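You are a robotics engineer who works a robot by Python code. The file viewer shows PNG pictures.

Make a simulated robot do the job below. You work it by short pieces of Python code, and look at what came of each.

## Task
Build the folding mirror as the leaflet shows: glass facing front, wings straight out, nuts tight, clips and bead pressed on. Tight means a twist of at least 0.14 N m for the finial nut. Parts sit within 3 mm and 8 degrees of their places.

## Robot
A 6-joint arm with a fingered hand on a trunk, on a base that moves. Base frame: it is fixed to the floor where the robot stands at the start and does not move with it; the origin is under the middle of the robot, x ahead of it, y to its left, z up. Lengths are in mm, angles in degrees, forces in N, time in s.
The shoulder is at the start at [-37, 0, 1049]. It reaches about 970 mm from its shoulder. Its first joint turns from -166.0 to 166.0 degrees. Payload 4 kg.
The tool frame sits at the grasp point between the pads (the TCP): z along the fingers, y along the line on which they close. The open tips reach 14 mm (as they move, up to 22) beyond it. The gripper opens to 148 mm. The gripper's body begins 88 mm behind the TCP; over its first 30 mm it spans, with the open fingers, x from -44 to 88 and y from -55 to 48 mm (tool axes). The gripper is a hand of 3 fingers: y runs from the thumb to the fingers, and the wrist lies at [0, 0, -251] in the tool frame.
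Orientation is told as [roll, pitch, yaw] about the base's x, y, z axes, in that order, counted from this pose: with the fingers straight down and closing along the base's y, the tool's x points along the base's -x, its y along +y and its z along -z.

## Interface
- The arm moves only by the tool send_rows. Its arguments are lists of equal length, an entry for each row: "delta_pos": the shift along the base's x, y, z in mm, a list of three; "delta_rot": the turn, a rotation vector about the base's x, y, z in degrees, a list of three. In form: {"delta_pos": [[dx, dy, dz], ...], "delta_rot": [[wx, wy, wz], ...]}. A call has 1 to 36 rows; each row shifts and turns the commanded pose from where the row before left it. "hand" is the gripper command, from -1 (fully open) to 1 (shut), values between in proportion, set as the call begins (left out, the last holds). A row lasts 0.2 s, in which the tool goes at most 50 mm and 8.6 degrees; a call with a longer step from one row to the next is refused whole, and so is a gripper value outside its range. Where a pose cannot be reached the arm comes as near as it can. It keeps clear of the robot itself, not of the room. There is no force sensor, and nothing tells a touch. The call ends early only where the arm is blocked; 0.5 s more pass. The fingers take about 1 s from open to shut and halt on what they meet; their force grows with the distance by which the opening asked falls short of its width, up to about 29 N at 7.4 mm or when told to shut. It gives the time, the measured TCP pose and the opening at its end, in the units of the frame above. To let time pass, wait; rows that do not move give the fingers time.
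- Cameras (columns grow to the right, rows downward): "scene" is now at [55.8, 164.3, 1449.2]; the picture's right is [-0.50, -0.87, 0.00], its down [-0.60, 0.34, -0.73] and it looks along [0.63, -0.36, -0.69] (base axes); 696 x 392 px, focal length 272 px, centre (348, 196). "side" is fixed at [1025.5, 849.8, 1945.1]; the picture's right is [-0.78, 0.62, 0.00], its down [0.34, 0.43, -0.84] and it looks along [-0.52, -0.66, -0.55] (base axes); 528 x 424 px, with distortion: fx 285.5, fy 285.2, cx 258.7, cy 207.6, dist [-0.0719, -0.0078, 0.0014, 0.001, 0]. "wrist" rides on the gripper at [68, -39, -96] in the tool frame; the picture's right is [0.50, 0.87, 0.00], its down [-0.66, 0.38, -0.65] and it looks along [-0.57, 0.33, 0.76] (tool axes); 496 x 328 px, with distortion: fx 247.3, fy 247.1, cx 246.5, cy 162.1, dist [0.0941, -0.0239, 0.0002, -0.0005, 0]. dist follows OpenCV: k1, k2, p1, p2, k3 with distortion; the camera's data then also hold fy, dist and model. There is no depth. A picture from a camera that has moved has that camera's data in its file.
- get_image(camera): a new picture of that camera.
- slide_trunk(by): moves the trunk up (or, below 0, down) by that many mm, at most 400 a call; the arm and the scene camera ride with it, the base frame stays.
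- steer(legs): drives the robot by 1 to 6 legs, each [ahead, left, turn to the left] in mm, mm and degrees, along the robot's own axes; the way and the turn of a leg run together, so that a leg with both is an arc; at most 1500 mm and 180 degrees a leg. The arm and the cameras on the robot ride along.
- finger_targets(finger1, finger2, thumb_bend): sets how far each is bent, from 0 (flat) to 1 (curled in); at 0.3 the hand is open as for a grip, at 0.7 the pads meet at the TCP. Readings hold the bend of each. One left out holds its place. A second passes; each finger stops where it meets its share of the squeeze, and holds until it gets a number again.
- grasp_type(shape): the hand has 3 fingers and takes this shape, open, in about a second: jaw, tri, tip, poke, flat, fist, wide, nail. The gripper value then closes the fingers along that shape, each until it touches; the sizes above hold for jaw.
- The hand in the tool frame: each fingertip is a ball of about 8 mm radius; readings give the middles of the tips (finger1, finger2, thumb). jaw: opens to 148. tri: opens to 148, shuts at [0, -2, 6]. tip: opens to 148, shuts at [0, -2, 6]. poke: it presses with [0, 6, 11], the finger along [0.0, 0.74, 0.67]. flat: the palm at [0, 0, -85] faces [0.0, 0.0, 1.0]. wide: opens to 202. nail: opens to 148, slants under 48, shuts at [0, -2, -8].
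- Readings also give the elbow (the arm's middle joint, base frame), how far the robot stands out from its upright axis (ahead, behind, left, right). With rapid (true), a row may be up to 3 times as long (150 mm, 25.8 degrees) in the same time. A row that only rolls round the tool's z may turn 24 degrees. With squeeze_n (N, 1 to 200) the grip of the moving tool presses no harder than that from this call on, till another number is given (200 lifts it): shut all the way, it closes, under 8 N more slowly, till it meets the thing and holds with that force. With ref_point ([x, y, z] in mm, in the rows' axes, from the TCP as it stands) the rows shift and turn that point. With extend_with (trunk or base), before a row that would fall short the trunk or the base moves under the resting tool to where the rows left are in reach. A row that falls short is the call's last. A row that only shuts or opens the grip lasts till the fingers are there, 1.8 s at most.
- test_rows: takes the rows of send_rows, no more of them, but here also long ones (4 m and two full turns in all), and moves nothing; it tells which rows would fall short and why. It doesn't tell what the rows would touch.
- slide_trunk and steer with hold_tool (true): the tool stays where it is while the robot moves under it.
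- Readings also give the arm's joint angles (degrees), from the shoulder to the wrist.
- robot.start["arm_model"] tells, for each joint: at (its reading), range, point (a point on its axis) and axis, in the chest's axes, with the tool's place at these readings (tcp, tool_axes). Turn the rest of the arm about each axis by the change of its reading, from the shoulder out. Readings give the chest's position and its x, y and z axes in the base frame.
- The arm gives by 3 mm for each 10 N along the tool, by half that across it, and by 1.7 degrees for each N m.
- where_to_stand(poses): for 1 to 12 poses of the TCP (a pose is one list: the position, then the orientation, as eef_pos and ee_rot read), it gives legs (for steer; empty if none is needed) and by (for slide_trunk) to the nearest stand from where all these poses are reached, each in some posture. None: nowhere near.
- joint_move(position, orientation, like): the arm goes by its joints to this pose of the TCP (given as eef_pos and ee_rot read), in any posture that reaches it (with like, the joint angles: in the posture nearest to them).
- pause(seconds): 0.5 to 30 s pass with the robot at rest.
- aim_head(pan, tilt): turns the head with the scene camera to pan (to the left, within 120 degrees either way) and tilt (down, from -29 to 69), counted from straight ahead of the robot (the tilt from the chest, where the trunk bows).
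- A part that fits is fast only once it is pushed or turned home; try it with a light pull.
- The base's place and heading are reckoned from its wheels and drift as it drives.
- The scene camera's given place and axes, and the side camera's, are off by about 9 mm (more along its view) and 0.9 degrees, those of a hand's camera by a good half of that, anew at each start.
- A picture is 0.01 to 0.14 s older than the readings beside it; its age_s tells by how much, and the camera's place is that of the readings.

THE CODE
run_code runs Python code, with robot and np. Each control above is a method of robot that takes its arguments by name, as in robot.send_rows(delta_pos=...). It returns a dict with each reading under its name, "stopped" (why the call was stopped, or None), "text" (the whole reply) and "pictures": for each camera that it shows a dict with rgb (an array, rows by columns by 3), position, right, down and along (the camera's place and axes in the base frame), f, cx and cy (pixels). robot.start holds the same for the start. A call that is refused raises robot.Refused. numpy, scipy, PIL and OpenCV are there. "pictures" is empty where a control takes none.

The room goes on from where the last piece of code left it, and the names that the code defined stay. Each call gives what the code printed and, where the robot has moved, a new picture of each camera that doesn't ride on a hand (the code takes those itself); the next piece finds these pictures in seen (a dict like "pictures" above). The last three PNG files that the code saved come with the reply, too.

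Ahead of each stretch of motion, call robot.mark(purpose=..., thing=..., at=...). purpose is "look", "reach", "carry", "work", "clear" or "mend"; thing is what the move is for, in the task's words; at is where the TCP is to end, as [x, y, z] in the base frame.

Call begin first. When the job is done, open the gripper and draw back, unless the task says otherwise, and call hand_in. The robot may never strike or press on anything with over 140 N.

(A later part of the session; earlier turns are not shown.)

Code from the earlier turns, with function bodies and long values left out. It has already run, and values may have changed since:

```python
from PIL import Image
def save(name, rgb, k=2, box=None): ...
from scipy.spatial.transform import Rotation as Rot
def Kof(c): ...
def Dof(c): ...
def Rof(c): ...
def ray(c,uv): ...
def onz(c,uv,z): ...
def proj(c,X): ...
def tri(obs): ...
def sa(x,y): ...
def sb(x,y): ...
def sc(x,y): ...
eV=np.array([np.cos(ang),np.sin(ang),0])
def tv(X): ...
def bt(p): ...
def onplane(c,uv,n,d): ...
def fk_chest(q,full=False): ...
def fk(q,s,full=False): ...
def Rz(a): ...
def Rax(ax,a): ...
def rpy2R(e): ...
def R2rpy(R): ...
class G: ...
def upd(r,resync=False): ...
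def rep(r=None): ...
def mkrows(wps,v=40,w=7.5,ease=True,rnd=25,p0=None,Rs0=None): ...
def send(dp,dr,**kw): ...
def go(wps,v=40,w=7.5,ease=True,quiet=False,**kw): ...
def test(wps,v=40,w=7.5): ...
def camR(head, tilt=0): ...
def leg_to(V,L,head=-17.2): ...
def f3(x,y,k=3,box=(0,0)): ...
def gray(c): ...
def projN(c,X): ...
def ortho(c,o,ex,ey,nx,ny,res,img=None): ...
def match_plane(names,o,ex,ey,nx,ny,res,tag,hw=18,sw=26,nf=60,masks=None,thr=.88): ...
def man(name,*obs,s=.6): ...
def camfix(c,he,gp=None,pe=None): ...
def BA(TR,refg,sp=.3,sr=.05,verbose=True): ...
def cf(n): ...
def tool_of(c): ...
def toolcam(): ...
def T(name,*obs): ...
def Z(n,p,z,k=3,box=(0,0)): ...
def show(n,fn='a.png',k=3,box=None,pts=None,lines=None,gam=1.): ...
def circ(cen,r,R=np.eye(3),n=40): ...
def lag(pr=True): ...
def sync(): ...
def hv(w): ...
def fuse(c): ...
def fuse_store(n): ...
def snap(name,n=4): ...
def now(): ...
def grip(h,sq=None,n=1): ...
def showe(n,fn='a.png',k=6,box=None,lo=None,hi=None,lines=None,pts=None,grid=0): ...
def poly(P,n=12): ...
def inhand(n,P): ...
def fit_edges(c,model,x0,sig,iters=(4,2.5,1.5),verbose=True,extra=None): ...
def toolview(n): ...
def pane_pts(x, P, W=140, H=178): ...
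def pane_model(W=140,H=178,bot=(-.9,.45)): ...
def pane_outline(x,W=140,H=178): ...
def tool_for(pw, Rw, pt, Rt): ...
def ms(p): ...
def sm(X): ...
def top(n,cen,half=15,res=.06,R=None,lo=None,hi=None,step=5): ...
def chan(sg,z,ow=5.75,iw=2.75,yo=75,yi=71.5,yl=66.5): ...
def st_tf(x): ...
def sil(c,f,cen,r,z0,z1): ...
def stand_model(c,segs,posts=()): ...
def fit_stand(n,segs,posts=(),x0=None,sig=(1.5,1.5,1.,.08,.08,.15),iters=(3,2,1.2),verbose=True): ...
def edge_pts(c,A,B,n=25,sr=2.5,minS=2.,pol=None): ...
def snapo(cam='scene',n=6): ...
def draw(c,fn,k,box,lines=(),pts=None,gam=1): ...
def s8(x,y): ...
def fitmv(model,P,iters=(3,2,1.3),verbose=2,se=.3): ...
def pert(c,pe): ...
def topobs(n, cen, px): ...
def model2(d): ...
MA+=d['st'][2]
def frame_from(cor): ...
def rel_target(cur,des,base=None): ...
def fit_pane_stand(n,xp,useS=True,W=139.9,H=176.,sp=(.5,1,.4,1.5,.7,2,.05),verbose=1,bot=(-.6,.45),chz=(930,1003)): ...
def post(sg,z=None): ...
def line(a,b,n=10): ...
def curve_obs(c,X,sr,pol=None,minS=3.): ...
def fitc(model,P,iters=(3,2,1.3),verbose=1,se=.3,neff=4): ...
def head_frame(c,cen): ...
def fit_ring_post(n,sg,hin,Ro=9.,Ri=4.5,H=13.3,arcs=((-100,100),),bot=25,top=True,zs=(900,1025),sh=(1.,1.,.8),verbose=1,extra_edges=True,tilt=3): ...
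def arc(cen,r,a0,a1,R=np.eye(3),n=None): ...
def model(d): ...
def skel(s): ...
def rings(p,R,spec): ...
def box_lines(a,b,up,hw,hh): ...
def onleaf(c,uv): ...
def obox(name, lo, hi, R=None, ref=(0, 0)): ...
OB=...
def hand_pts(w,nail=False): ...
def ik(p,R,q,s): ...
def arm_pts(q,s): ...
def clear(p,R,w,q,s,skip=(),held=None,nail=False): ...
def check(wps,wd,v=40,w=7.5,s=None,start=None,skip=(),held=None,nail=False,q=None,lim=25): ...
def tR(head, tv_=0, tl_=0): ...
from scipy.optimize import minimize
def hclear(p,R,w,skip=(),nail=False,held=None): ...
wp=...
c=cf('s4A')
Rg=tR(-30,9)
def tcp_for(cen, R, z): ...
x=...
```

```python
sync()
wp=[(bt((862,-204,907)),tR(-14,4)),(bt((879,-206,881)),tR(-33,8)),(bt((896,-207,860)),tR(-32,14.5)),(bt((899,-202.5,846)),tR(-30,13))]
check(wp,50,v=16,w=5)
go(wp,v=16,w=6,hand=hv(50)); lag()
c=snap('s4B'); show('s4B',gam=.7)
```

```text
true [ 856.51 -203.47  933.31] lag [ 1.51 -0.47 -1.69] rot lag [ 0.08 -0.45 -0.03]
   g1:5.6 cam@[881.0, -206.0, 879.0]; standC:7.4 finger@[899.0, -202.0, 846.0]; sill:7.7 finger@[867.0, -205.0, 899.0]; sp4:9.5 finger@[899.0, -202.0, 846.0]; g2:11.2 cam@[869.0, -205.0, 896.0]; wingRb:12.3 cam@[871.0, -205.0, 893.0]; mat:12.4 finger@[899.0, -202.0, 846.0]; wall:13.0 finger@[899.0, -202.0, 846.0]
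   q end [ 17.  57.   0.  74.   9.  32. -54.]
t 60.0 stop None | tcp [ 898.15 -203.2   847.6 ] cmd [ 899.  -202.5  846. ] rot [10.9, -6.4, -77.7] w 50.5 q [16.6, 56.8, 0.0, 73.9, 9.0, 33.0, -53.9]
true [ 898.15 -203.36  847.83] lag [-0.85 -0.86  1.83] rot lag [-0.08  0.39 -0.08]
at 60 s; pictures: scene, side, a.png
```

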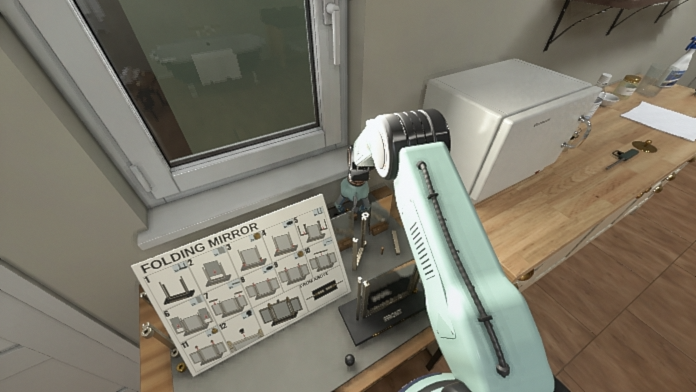

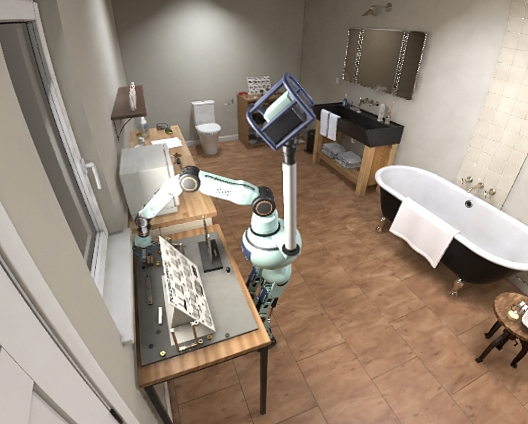

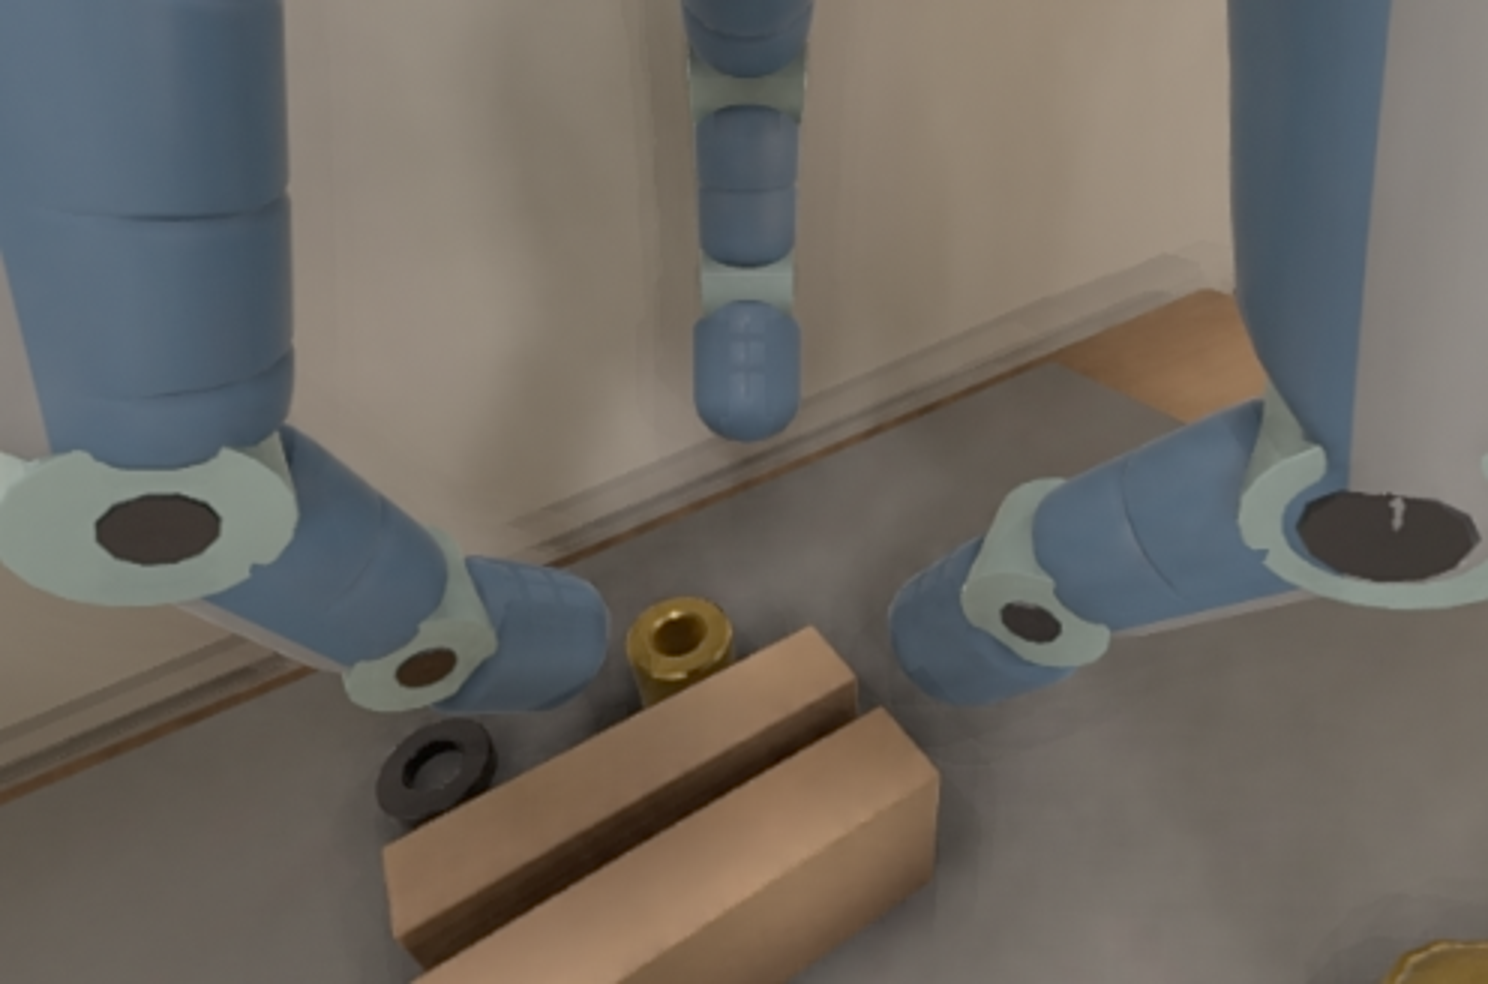

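```python
T('sp4',('s4A',(688,670)),('s4B',(680,634)))
T('holder BR',('s4A',(739,706)),('s4B',(811,625)))
T('holder FR',('s4A',(745,813)),('s4B',(940,777)))
T('holder FRfoot',('s4A',(743,855)),('s4B',(934,879)))
T('holder BL',('s4A',(509,717)),('s4B',(383,850)))
print(Z('s4B',(680,634),825.2),Z('s4B',(435,766),814.5),Z('s4B',(1054,362),811.5))
```

```text
sp4 [ 898.65 -188.55  830.83] [0.6, 0.6]
holder BR [ 879.63 -202.46  841.56] [0.5, 0.5]
holder FR [ 852.54 -202.44  840.66] [0.3, 0.3]
holder FRfoot [ 851.63 -201.66  819.53] [0.5, 0.5]
holder BL [ 882.63 -142.78  838.04] [0.8, 0.8]
[ 902.99 -190.13  825.2 ] [ 910.61 -146.48  814.5 ] [ 945.44 -325.75  811.5 ]
at 60 s; pictures: none, as the robot has not moved
```

```python
sync()
Rg=tR(-30,10)
wp=[(tcp_for((902.5,-202.5),Rg,839),tR(-30,11.5)),(tcp_for((903,-202.5),Rg,833.6),Rg),(tcp_for((902.5,-211),Rg,833.2),Rg)]
check(wp,50,v=4,skip=('sp4',))
go(wp,v=4,ease=False); lag()
c=snap('s4C'); show('s4C',gam=.7)
```

```text
true [ 898.15 -203.36  847.83] lag [-0.85 -0.86  1.83] rot lag [-0.08  0.39 -0.08]
   mat:1.0 finger@[901.0, -211.0, 833.0]; sill:3.8 body-112@[902.0, -203.0, 834.0]; standC:7.4 finger@[901.0, -202.0, 839.0]; wall:7.4 finger@[902.0, -203.0, 834.0]; g1:12.5 cam@[898.0, -203.0, 848.0]; g2:23.2 cam@[901.0, -211.0, 833.0]
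   q end [ 17.  60.   0.  68.   7.  38. -53.]
t 61.7 stop None | tcp [ 899.56 -211.13  833.1 ] cmd [ 901.46 -211.    833.2 ] rot [8.6, -4.9, -77.4] w 50.5 q [17.1, 60.4, 0.0, 68.2, 7.2, 37.8, -52.7]
true [ 900.02 -211.23  833.68] lag [-1.44 -0.23  0.48] rot lag [ 0.1   0.11 -0.03]
at 62 s; pictures: scene, side, a.png
```

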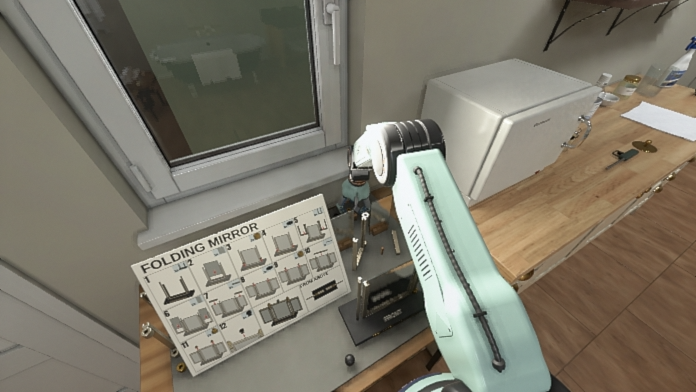

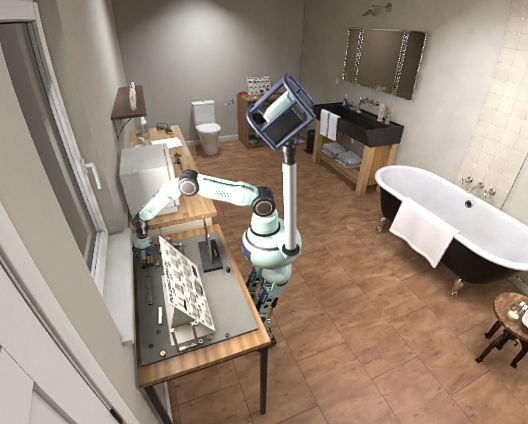

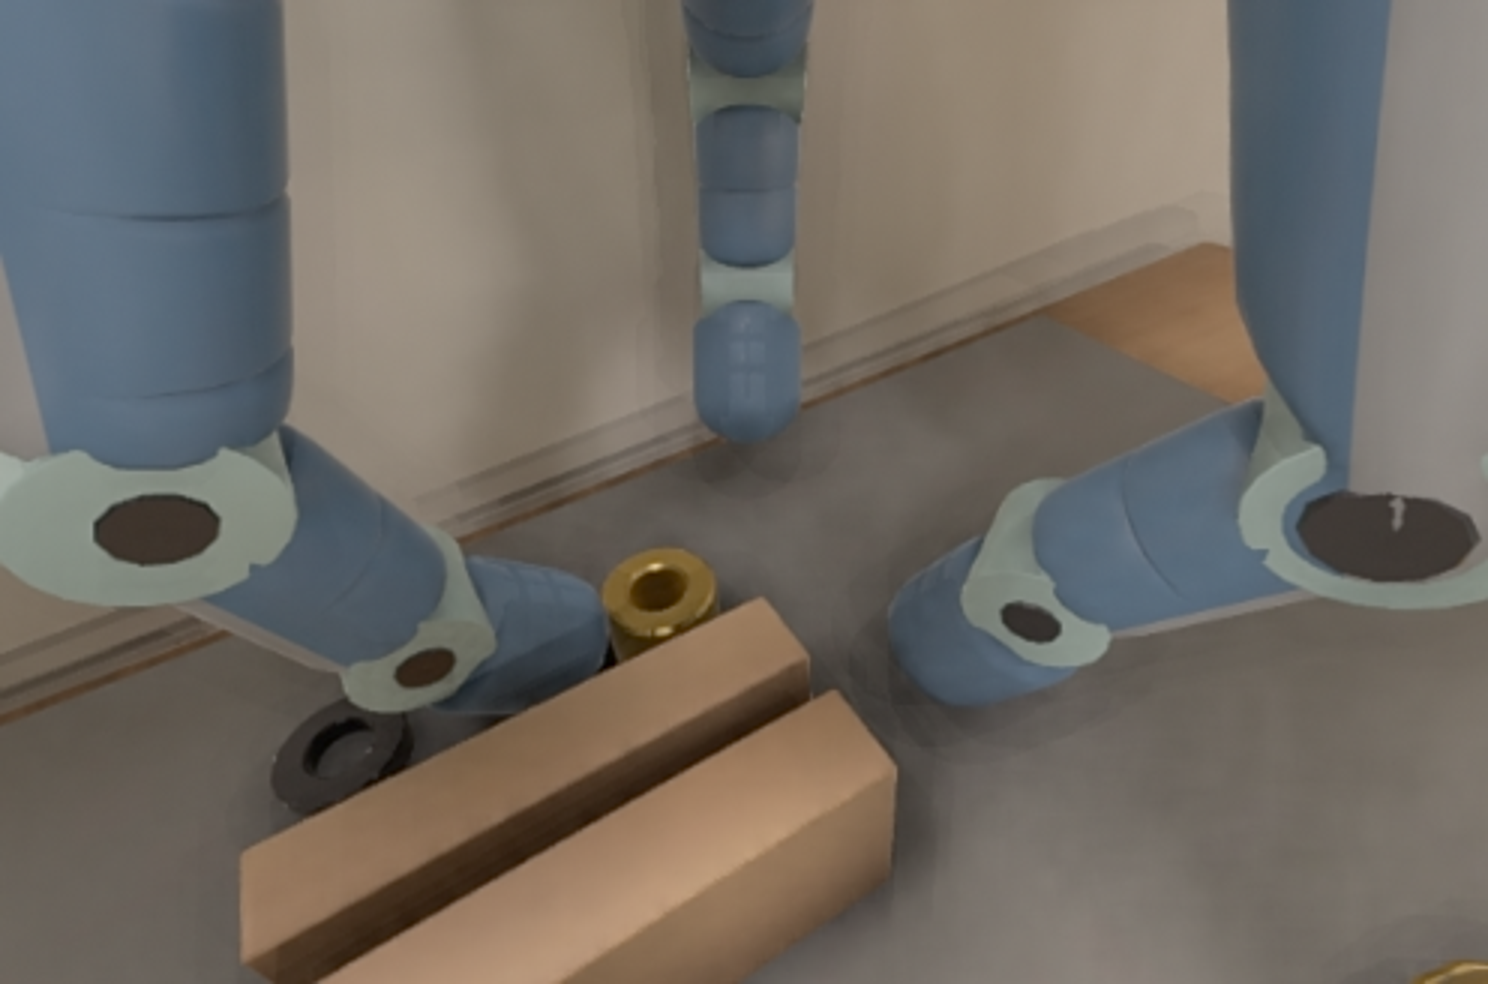

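```python
print(Z('s4C',(659,588),825.2))
send([bt((.7,0,-.3)),bt((.8,0,-.7)),bt((0,0,-.8)),[0,0,0]],[[0,0,0]]*4,hand=hv(23),squeeze_n=6); rep(); lag()
c=snap('s4D'); show('s4D',gam=.7)
```

```text
[ 902.42 -195.84  825.2 ]
t 63.6 stop None | tcp [ 901.49 -211.27  830.4 ] cmd [ 902.96 -211.    831.4 ] rot [8.6, -4.9, -77.5] w 23.0 q [17.0, 60.8, 0.0, 67.7, 7.1, 37.9, -52.5]
true [ 902.05 -210.56  830.69] lag [-0.91  0.44 -0.71] rot lag [ 0.14  0.15 -0.11]
at 64 s; pictures: scene, side, a.png
```

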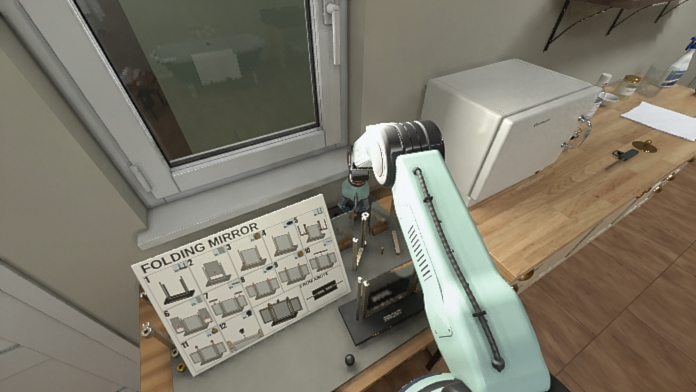

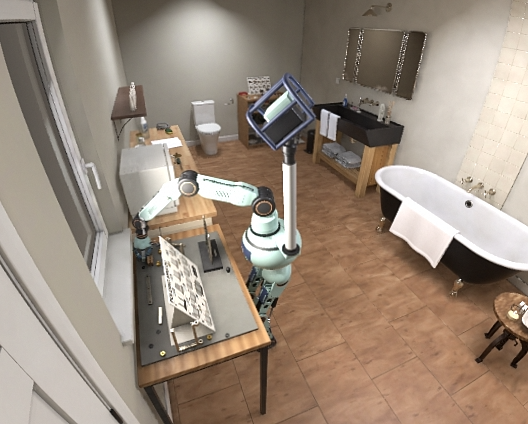

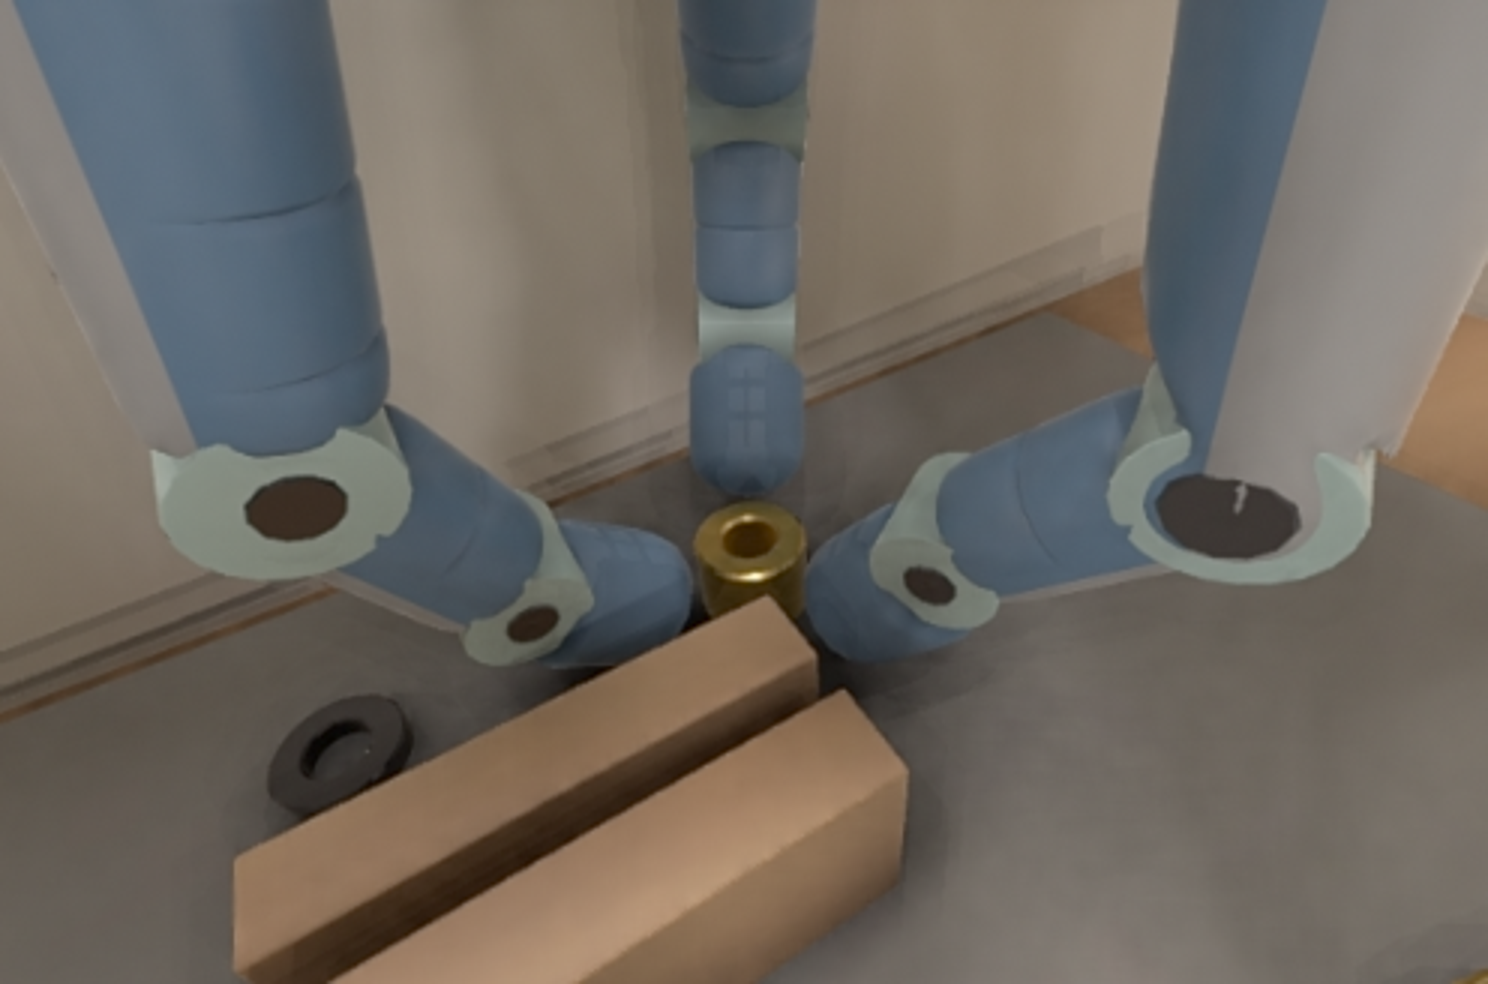

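```python
grip(1,12)
c=snap('s4E'); im1=showe('s4E',None,8,(205,140,295,230),0,200)
sync()
robot.mark(purpose='carry',thing='spacer',at=post(1,1040).tolist())
wp=[(bt((900,-213,845)),tR(-30,13),8),(bt((896,-211,860)),tR(-34,14),14)]
check(wp,16,skip=('sp4','mat')); go(wp,ease=False)
c=snap('s4F'); im2=showe('s4F',None,8,(205,140,295,230),0,200); Image.fromarray(np.hstack([im1,im2])).save('a.png'); print(G.s['fingertips'])
```

```text
t 64.5 stop None | tcp [ 901.59 -211.24  830.6 ] cmd [ 902.96 -211.    831.4 ] rot [8.6, -4.9, -77.5] w 15.3 q [17.0, 60.7, 0.0, 67.7, 7.1, 37.9, -52.5]
[[12.3, 7.0, 5.2], [-12.9, 7.0, 5.7], [0.2, -13.9, 6.0]] [0.67, 0.67, 0.66]
true [ 902.1  -210.55  830.9 ] lag [-0.85  0.45 -0.5 ] rot lag [ 0.13  0.14 -0.11]
   sill:4.2 body-112@[902.0, -211.0, 831.0]; standC:8.1 finger@[902.0, -211.0, 831.0]; g1:13.8 cam@[896.0, -211.0, 860.0]; wall:16.1 finger@[902.0, -211.0, 831.0]; g2:17.9 cam@[899.0, -213.0, 847.0]
   q end [ 18.  55.   0.  76.  11.  32. -52.]
t 65.6 stop None | tcp [ 895.41 -210.22  859.2 ] cmd [ 896. -211.  860.] rot [13.0, -6.4, -81.4] w 14.2 q [17.7, 54.7, 0.0, 76.5, 11.2, 31.2, -53.3]
[[8.5, 7.2, 4.0], [-11.5, 5.3, 4.4], [-0.3, -12.2, 3.7]]
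at 66 s; pictures: scene, side, a.png
```

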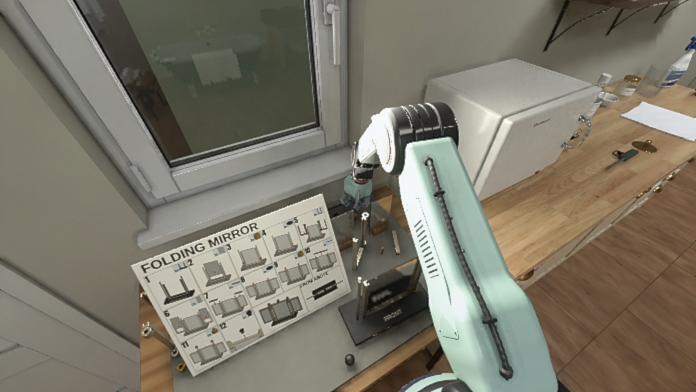

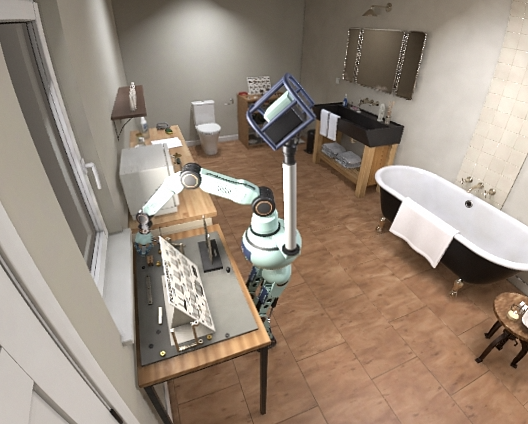

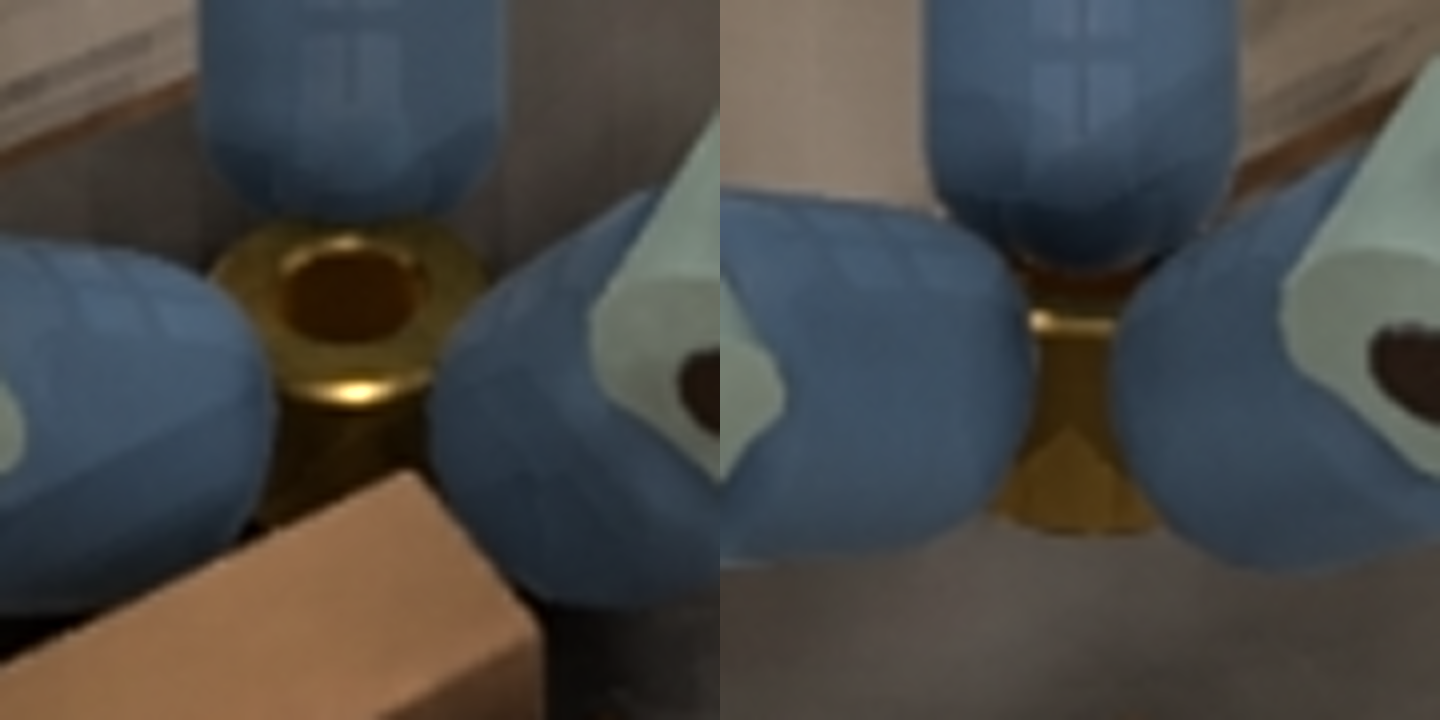

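```python
OB.pop('sp4'); OB['fin1']=obox('fin1',(816,-148,811),(840,-124,836)); OB['fin2']=obox('fin2',(794,-247,811),(818,-223,836))
sync()
Rs=camR(-62,14)
wp=[(bt((888,-228,856)),camR(-50,14),12),(bt((874,-250,845)),Rs,12),(bt((873,-250,835)),Rs,6),(bt((873,-250,832)),Rs,3)]
check(wp,16,w=5)
robot.mark(purpose='mend',thing='spacer',at=bt((873,-250,832)).tolist())
go(wp,w=6,ease=False); lag()
c=snap('s4G'); im1=showe('s4G',None,8,(205,140,295,230),0,200); Image.fromarray(im1).save('a.png')
```

```text
true [ 895.34 -210.73  859.17] lag [-0.66  0.27 -0.83] rot lag [-0.02 -0.38  0.35]
   mat:2.9 finger@[873.0, -250.0, 832.0]; standC:7.8 finger@[873.0, -250.0, 832.0]; fin2:10.7 finger@[873.0, -250.0, 832.0]; sill:11.8 body-100@[888.0, -228.0, 856.0]; g1:12.0 cam@[894.0, -215.0, 858.0]; g2:19.8 cam@[895.0, -211.0, 859.0]; wingRb:24.9 cam@[895.0, -211.0, 859.0]
   q end [ 16.  59.   0.  73. -15.  35.  -2.]
t 67.7 stop None | tcp [ 873.09 -249.37  833.8 ] cmd [ 873. -250.  832.] rot [7.0, -12.1, -109.9] w 13.8 q [16.0, 58.5, 0.0, 73.2, -15.4, 35.1, -2.2]
true [ 873.14 -249.91  833.96] lag [0.14 0.09 1.96] rot lag [ 0.05  0.08 -0.24]
at 68 s; pictures: scene, side, a.png
```

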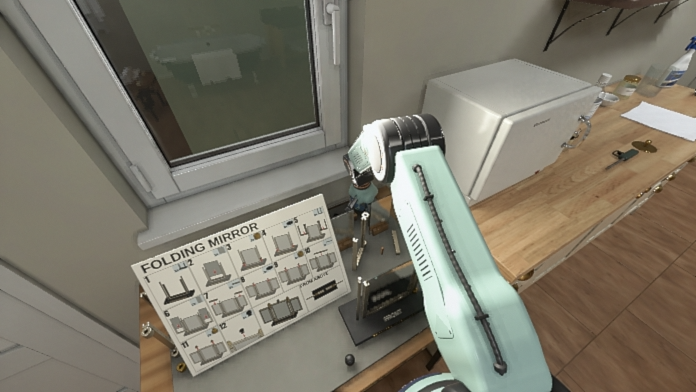

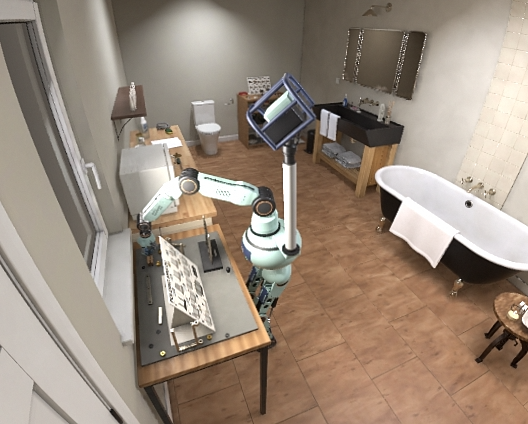

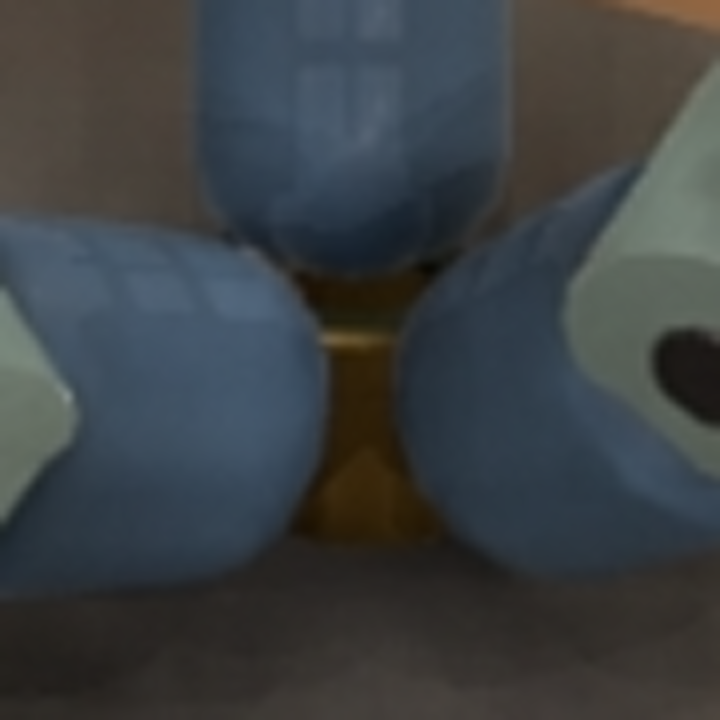

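```python
grip(hv(32),6)
c=snap('s4H'); q=Z('s4H',(747,540),825.2)
showe('s4H','a.png',8,(195,130,305,240),0,200); print(q)
```

```text
t 68.7 stop None | tcp [ 874.15 -249.78  833.  ] cmd [ 873. -250.  832.] rot [7.0, -12.1, -109.8] w 32.3 q [16.0, 58.6, 0.0, 73.2, -15.3, 35.1, -2.3]
[[20.6, 11.1, 5.0], [-20.7, 12.3, 5.6], [0.5, -24.6, 6.0]] [0.62, 0.61, 0.61]
[ 875.56 -254.57  825.2 ]
at 69 s; pictures: scene, side, a.png
```

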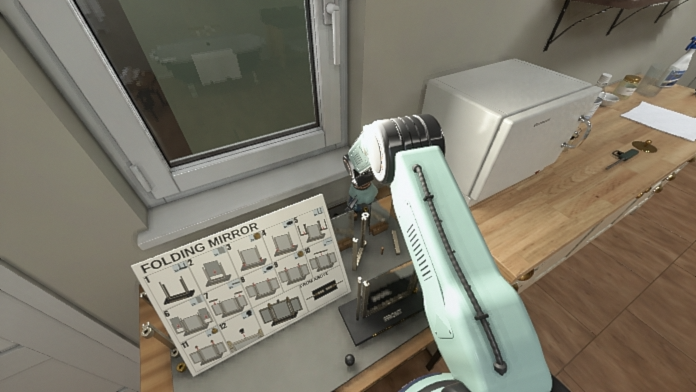

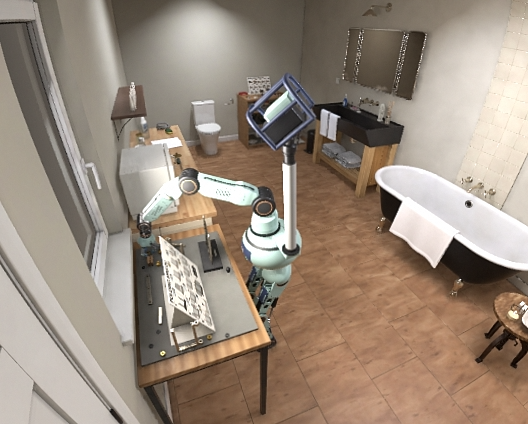

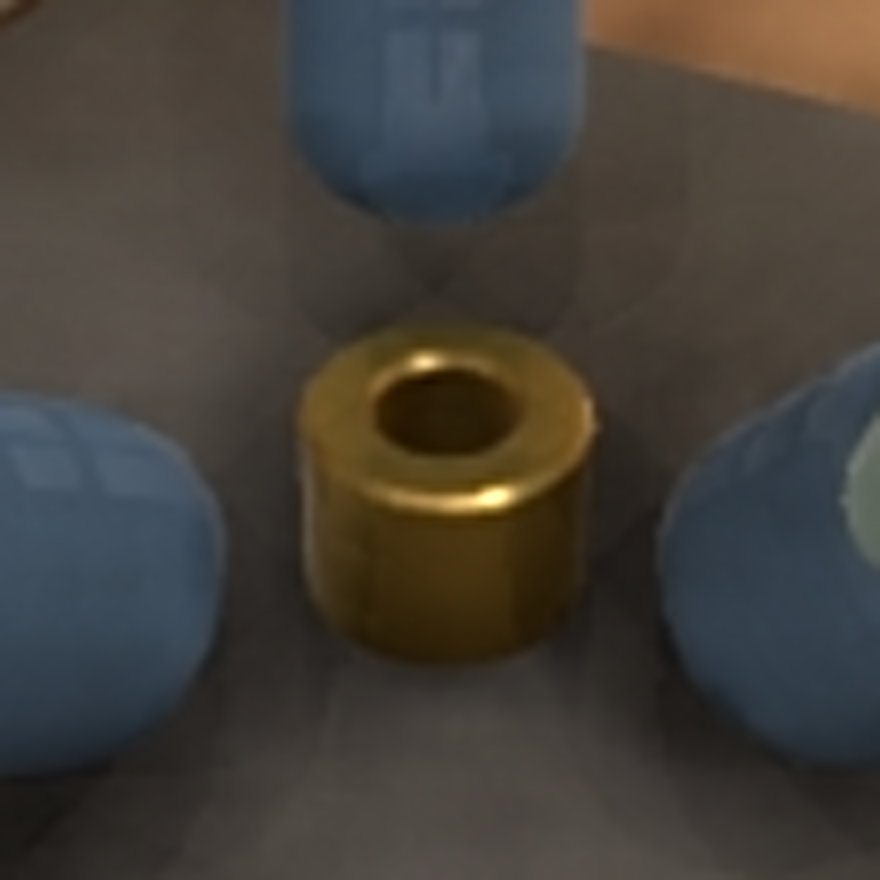

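```python
q=Z('s4H',(449,408),825.2,8,(195,130)); print(q)
sync()
Rs=camR(-62,0); pg=bt((q[0],q[1],828.3))
wp=[(pg+[0,0,2.5],Rs,4),(pg,Rs,2.5)]
check(wp,32)
robot.mark(purpose='reach',thing='spacer',at=pg.tolist())
go(wp,w=5,ease=False); lag()
grip(1,12); lag()
c=snap('s4I'); showe('s4I','a.png',8,(195,130,305,240),0,200)
```

```text
[ 874.33 -254.41  825.2 ]
true [ 873.49 -250.18  833.23] lag [ 0.49 -0.18  1.23] rot lag [ 0.1   0.06 -0.15]
   mat:1.0 finger@[874.0, -254.0, 828.0]; fin2:6.3 finger@[873.0, -250.0, 833.0]; standC:6.6 finger@[873.0, -250.0, 833.0]; sill:13.9 body-112@[874.0, -254.0, 831.0]; g2:23.8 finger@[873.0, -250.0, 833.0]
   q end [ 20.  65.   0.  57.   2.  53. -20.]
t 69.8 stop None | tcp [ 874.72 -254.31  827.2 ] cmd [ 874.33 -254.41  828.3 ] rot [-0.2, -0.1, -108.9] w 32.3 q [20.2, 65.7, 0.0, 56.7, 1.9, 53.4, -19.8]
true [ 874.79 -254.78  827.78] lag [ 0.47 -0.37 -0.52] rot lag [0.01 0.2  0.04]
t 71.1 stop None | tcp [ 874.72 -254.31  827.2 ] cmd [ 874.33 -254.41  828.3 ] rot [-0.1, -0.2, -108.9] w 14.4 q [20.1, 65.6, 0.0, 56.9, 1.9, 53.3, -19.8]
[[15.5, 9.9, 5.7], [-10.0, 5.5, 5.9], [-0.5, -16.9, 5.9]] [0.64, 0.68, 0.66]
true [ 874.79 -254.8   827.79] lag [ 0.46 -0.4  -0.51] rot lag [-0.06  0.13  0.04]
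at 71 s; pictures: scene, side, a.png
```

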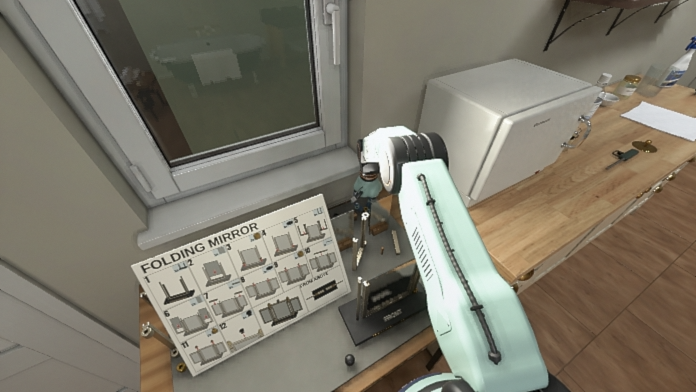

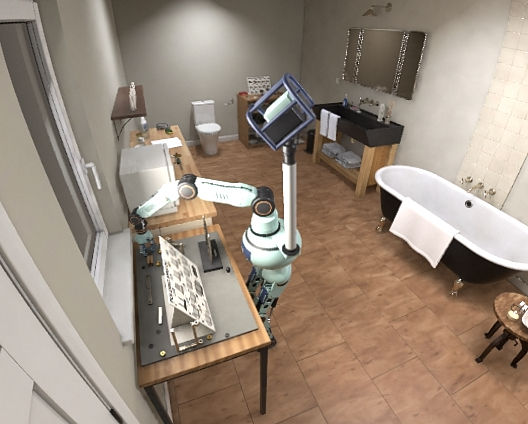

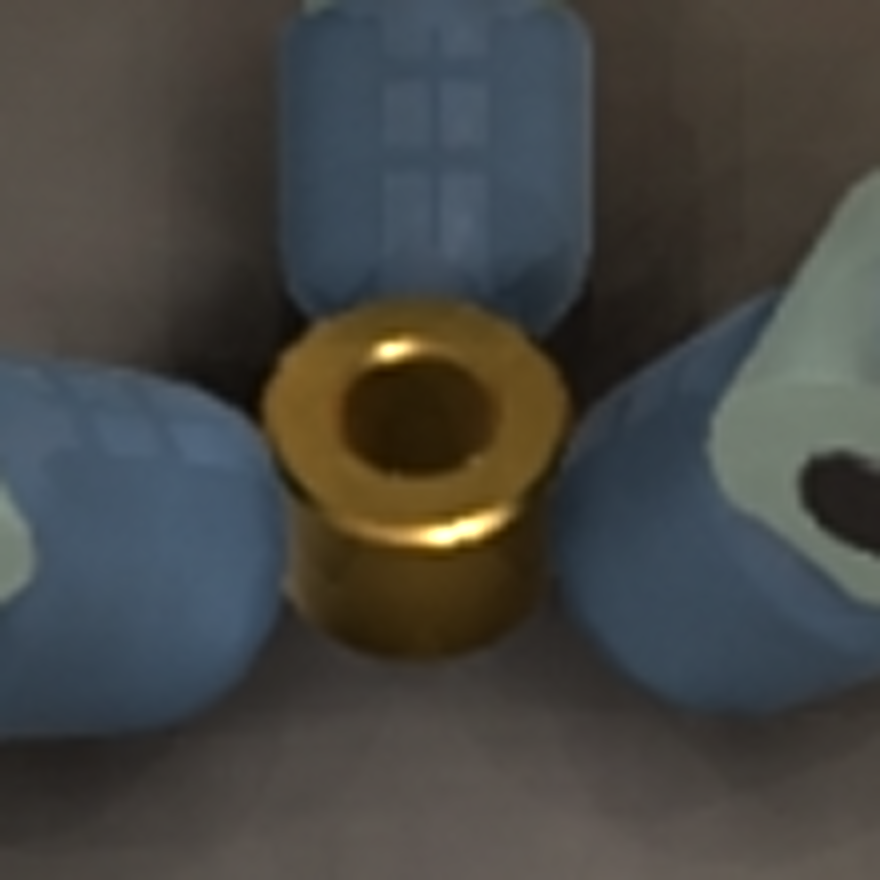

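```python
sync()
robot.mark(purpose='carry',thing='spacer',at=post(1,1040).tolist())
wp=[(G.p+[0,0,20],None,10),(bt((866,-252,900)),None,28),(bt((860,-248,1000)),None,38),(bt((790,-215,1070)),camR(-45,0),45),(bt((620,-90,1100)),camR(-15,0),48),(post(1,1092)+bt((6,-6,0)),camR(MA,0),40),(post(1,1075),None,17)]
check(wp,16)
go(wp[:1],ease=False)
c=snap('s4J'); showe('s4J','a.png',8,(195,130,305,240),0,200); print(G.s['fingertips'])
```

```text
true [ 874.79 -254.8   827.79] lag [ 0.46 -0.4  -0.51] rot lag [-0.06  0.13  0.04]
   mat:0.5 finger@[875.0, -255.0, 828.0]; sill:9.3 body-100@[875.0, -255.0, 847.0]; fin2:15.3 finger@[875.0, -255.0, 828.0]; standC:16.5 finger@[875.0, -255.0, 828.0]; mirror:17.7 finger@[550.0, -19.0, 1075.0]
   q end [ -1.  -7.   0. 137.  -0.  46. -55.]
t 71.9 stop None | tcp [ 874.72 -255.99  848.3 ] cmd [ 874.79 -254.8   847.79] rot [-0.1, -0.2, -108.9] w 15.0 q [20.2, 63.4, 0.0, 57.8, 1.8, 54.5, -19.8]
[[13.7, 8.7, 5.3], [-8.4, 3.7, 4.5], [0.0, -14.7, 5.4]]
at 72 s; pictures: scene, side, a.png
```

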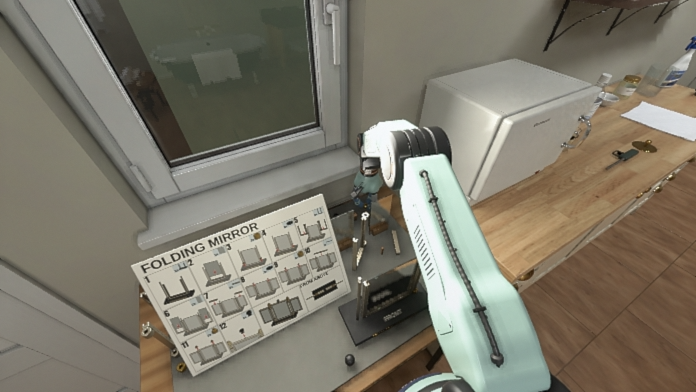

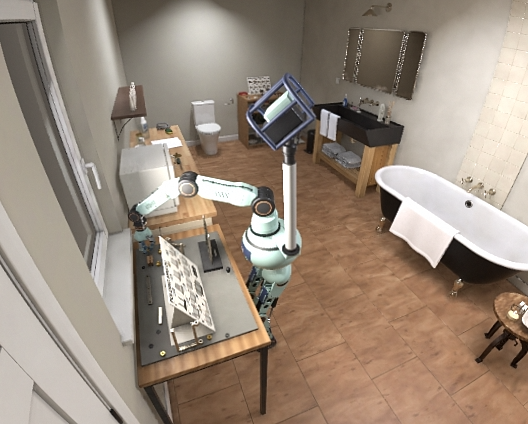

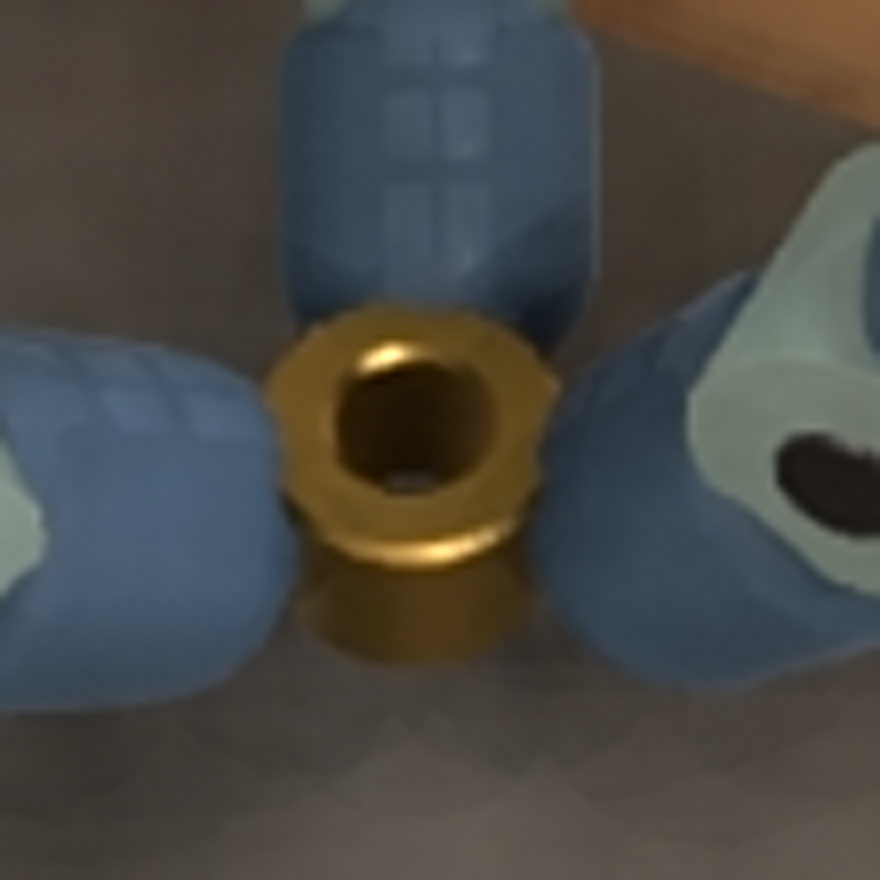

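```python
upd(robot.pause(seconds=1.)); print(G.s['fingertips'],G.s['gripper_width'])
c=snap('s4K'); Image.fromarray(np.hstack([showe(n,None,8,(205,140,295,230),0,200) for n in('s4J','s4K')])).save('a.png')
```

```text
[[15.0, 9.0, 4.5], [-8.4, 3.7, 4.5], [0.0, -14.7, 5.4]] 15.1
at 73 s; pictures: scene, side, a.png
```

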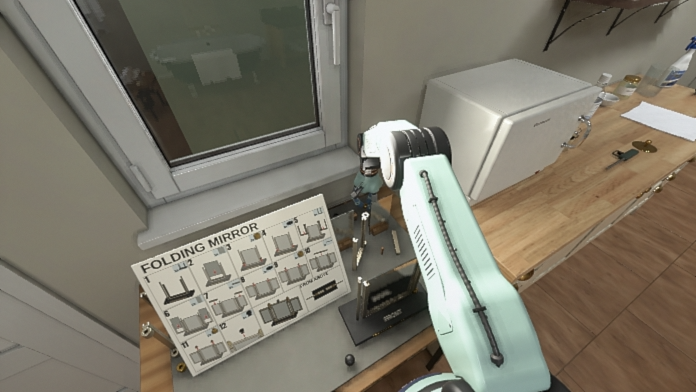

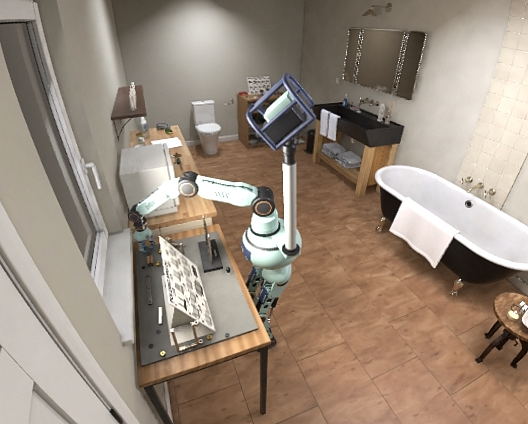

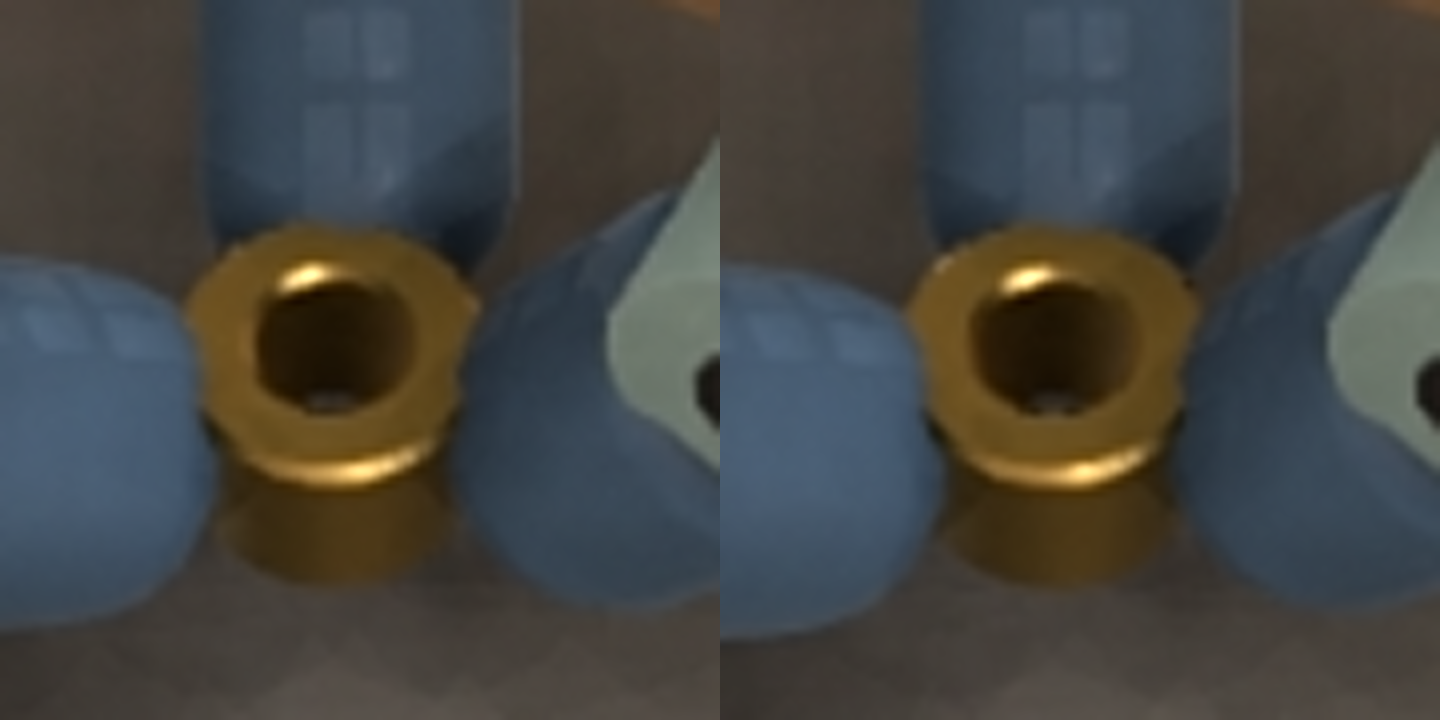

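```python
HF=np.stack([np.array([-np.cos(np.radians(30)),np.sin(np.radians(30)),0]),np.array([np.sin(np.radians(30)),np.cos(np.radians(30)),0]),[0,0,-1.]],1)  # tool: forward, left, up
def ringF(t): return HF@Rot.from_rotvec(np.radians([t[0],t[1],0])).as_matrix()
def ring_curves(c,cen,F,d,arcs,bot,inner=((0,360),),front=None):
    cv=[(c,arc(cen,d['Ro'],a[0],a[1],F),'out') for a in arcs]
    cv+=[(c,arc(cen,d['Ri'],a[0],a[1],F),'in') for a in inner]
    if bot: cv.append((c,arc(cen-F[:,2]*d['H'],d['Ro']-d.get('bv',.3),180-bot,180+bot,F,n=9),'bot'))
    if front: cv.append((c,arc(cen,d['Ro'],180-front,180+front,F,n=9),'front'))
    return cv
def fit_ring_hand(n,h0,t0,Ro=(8.85,.1),Ri=(4.65,.15),H=(13.6,.15),arcs=((-75,75),),bot=40,sh=(1.5,1.5,1.5),st=8,inner=((0,360),),front=None,iters=(4,2.5,1.5)):
    c=toolview(n)
    def model(d): return ring_curves(c,d['h'],ringF(d['t']),d,arcs,bot,inner,front),np.zeros(1)
    d,cv=fitc(model,dict(h=(h0,np.array(sh)),t=(t0,st),Ro=Ro,Ri=Ri,H=H),iters=iters,verbose=2)
    return d,[inhand(n,x[1]) for x in cv]
dh,cv=fit_ring_hand('s4K',np.array([2.6,-.3,1.5]),np.array([0,-8.]))
showe('s4K','a.png',14,(215,150,280,225),lines=cv)
print(HF.T@dh['h'])
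```

```text
cost 11.8 h [ 4.34 -1.39  1.92]+-[0.52 0.32 0.78] | t [-0.21 -3.31]+-[1.33 1.12] | Ro 8.89+-0.08 | Ri 4.69+-0.1 | H 13.6+-0.15
  out:-0.09/0.15(n15,S24); in:-0.01/0.21(n36,S35); bot:0.02/0.05(n9,S13)
[-4.45  0.96 -1.92]
at 73 s; pictures: a.png
```

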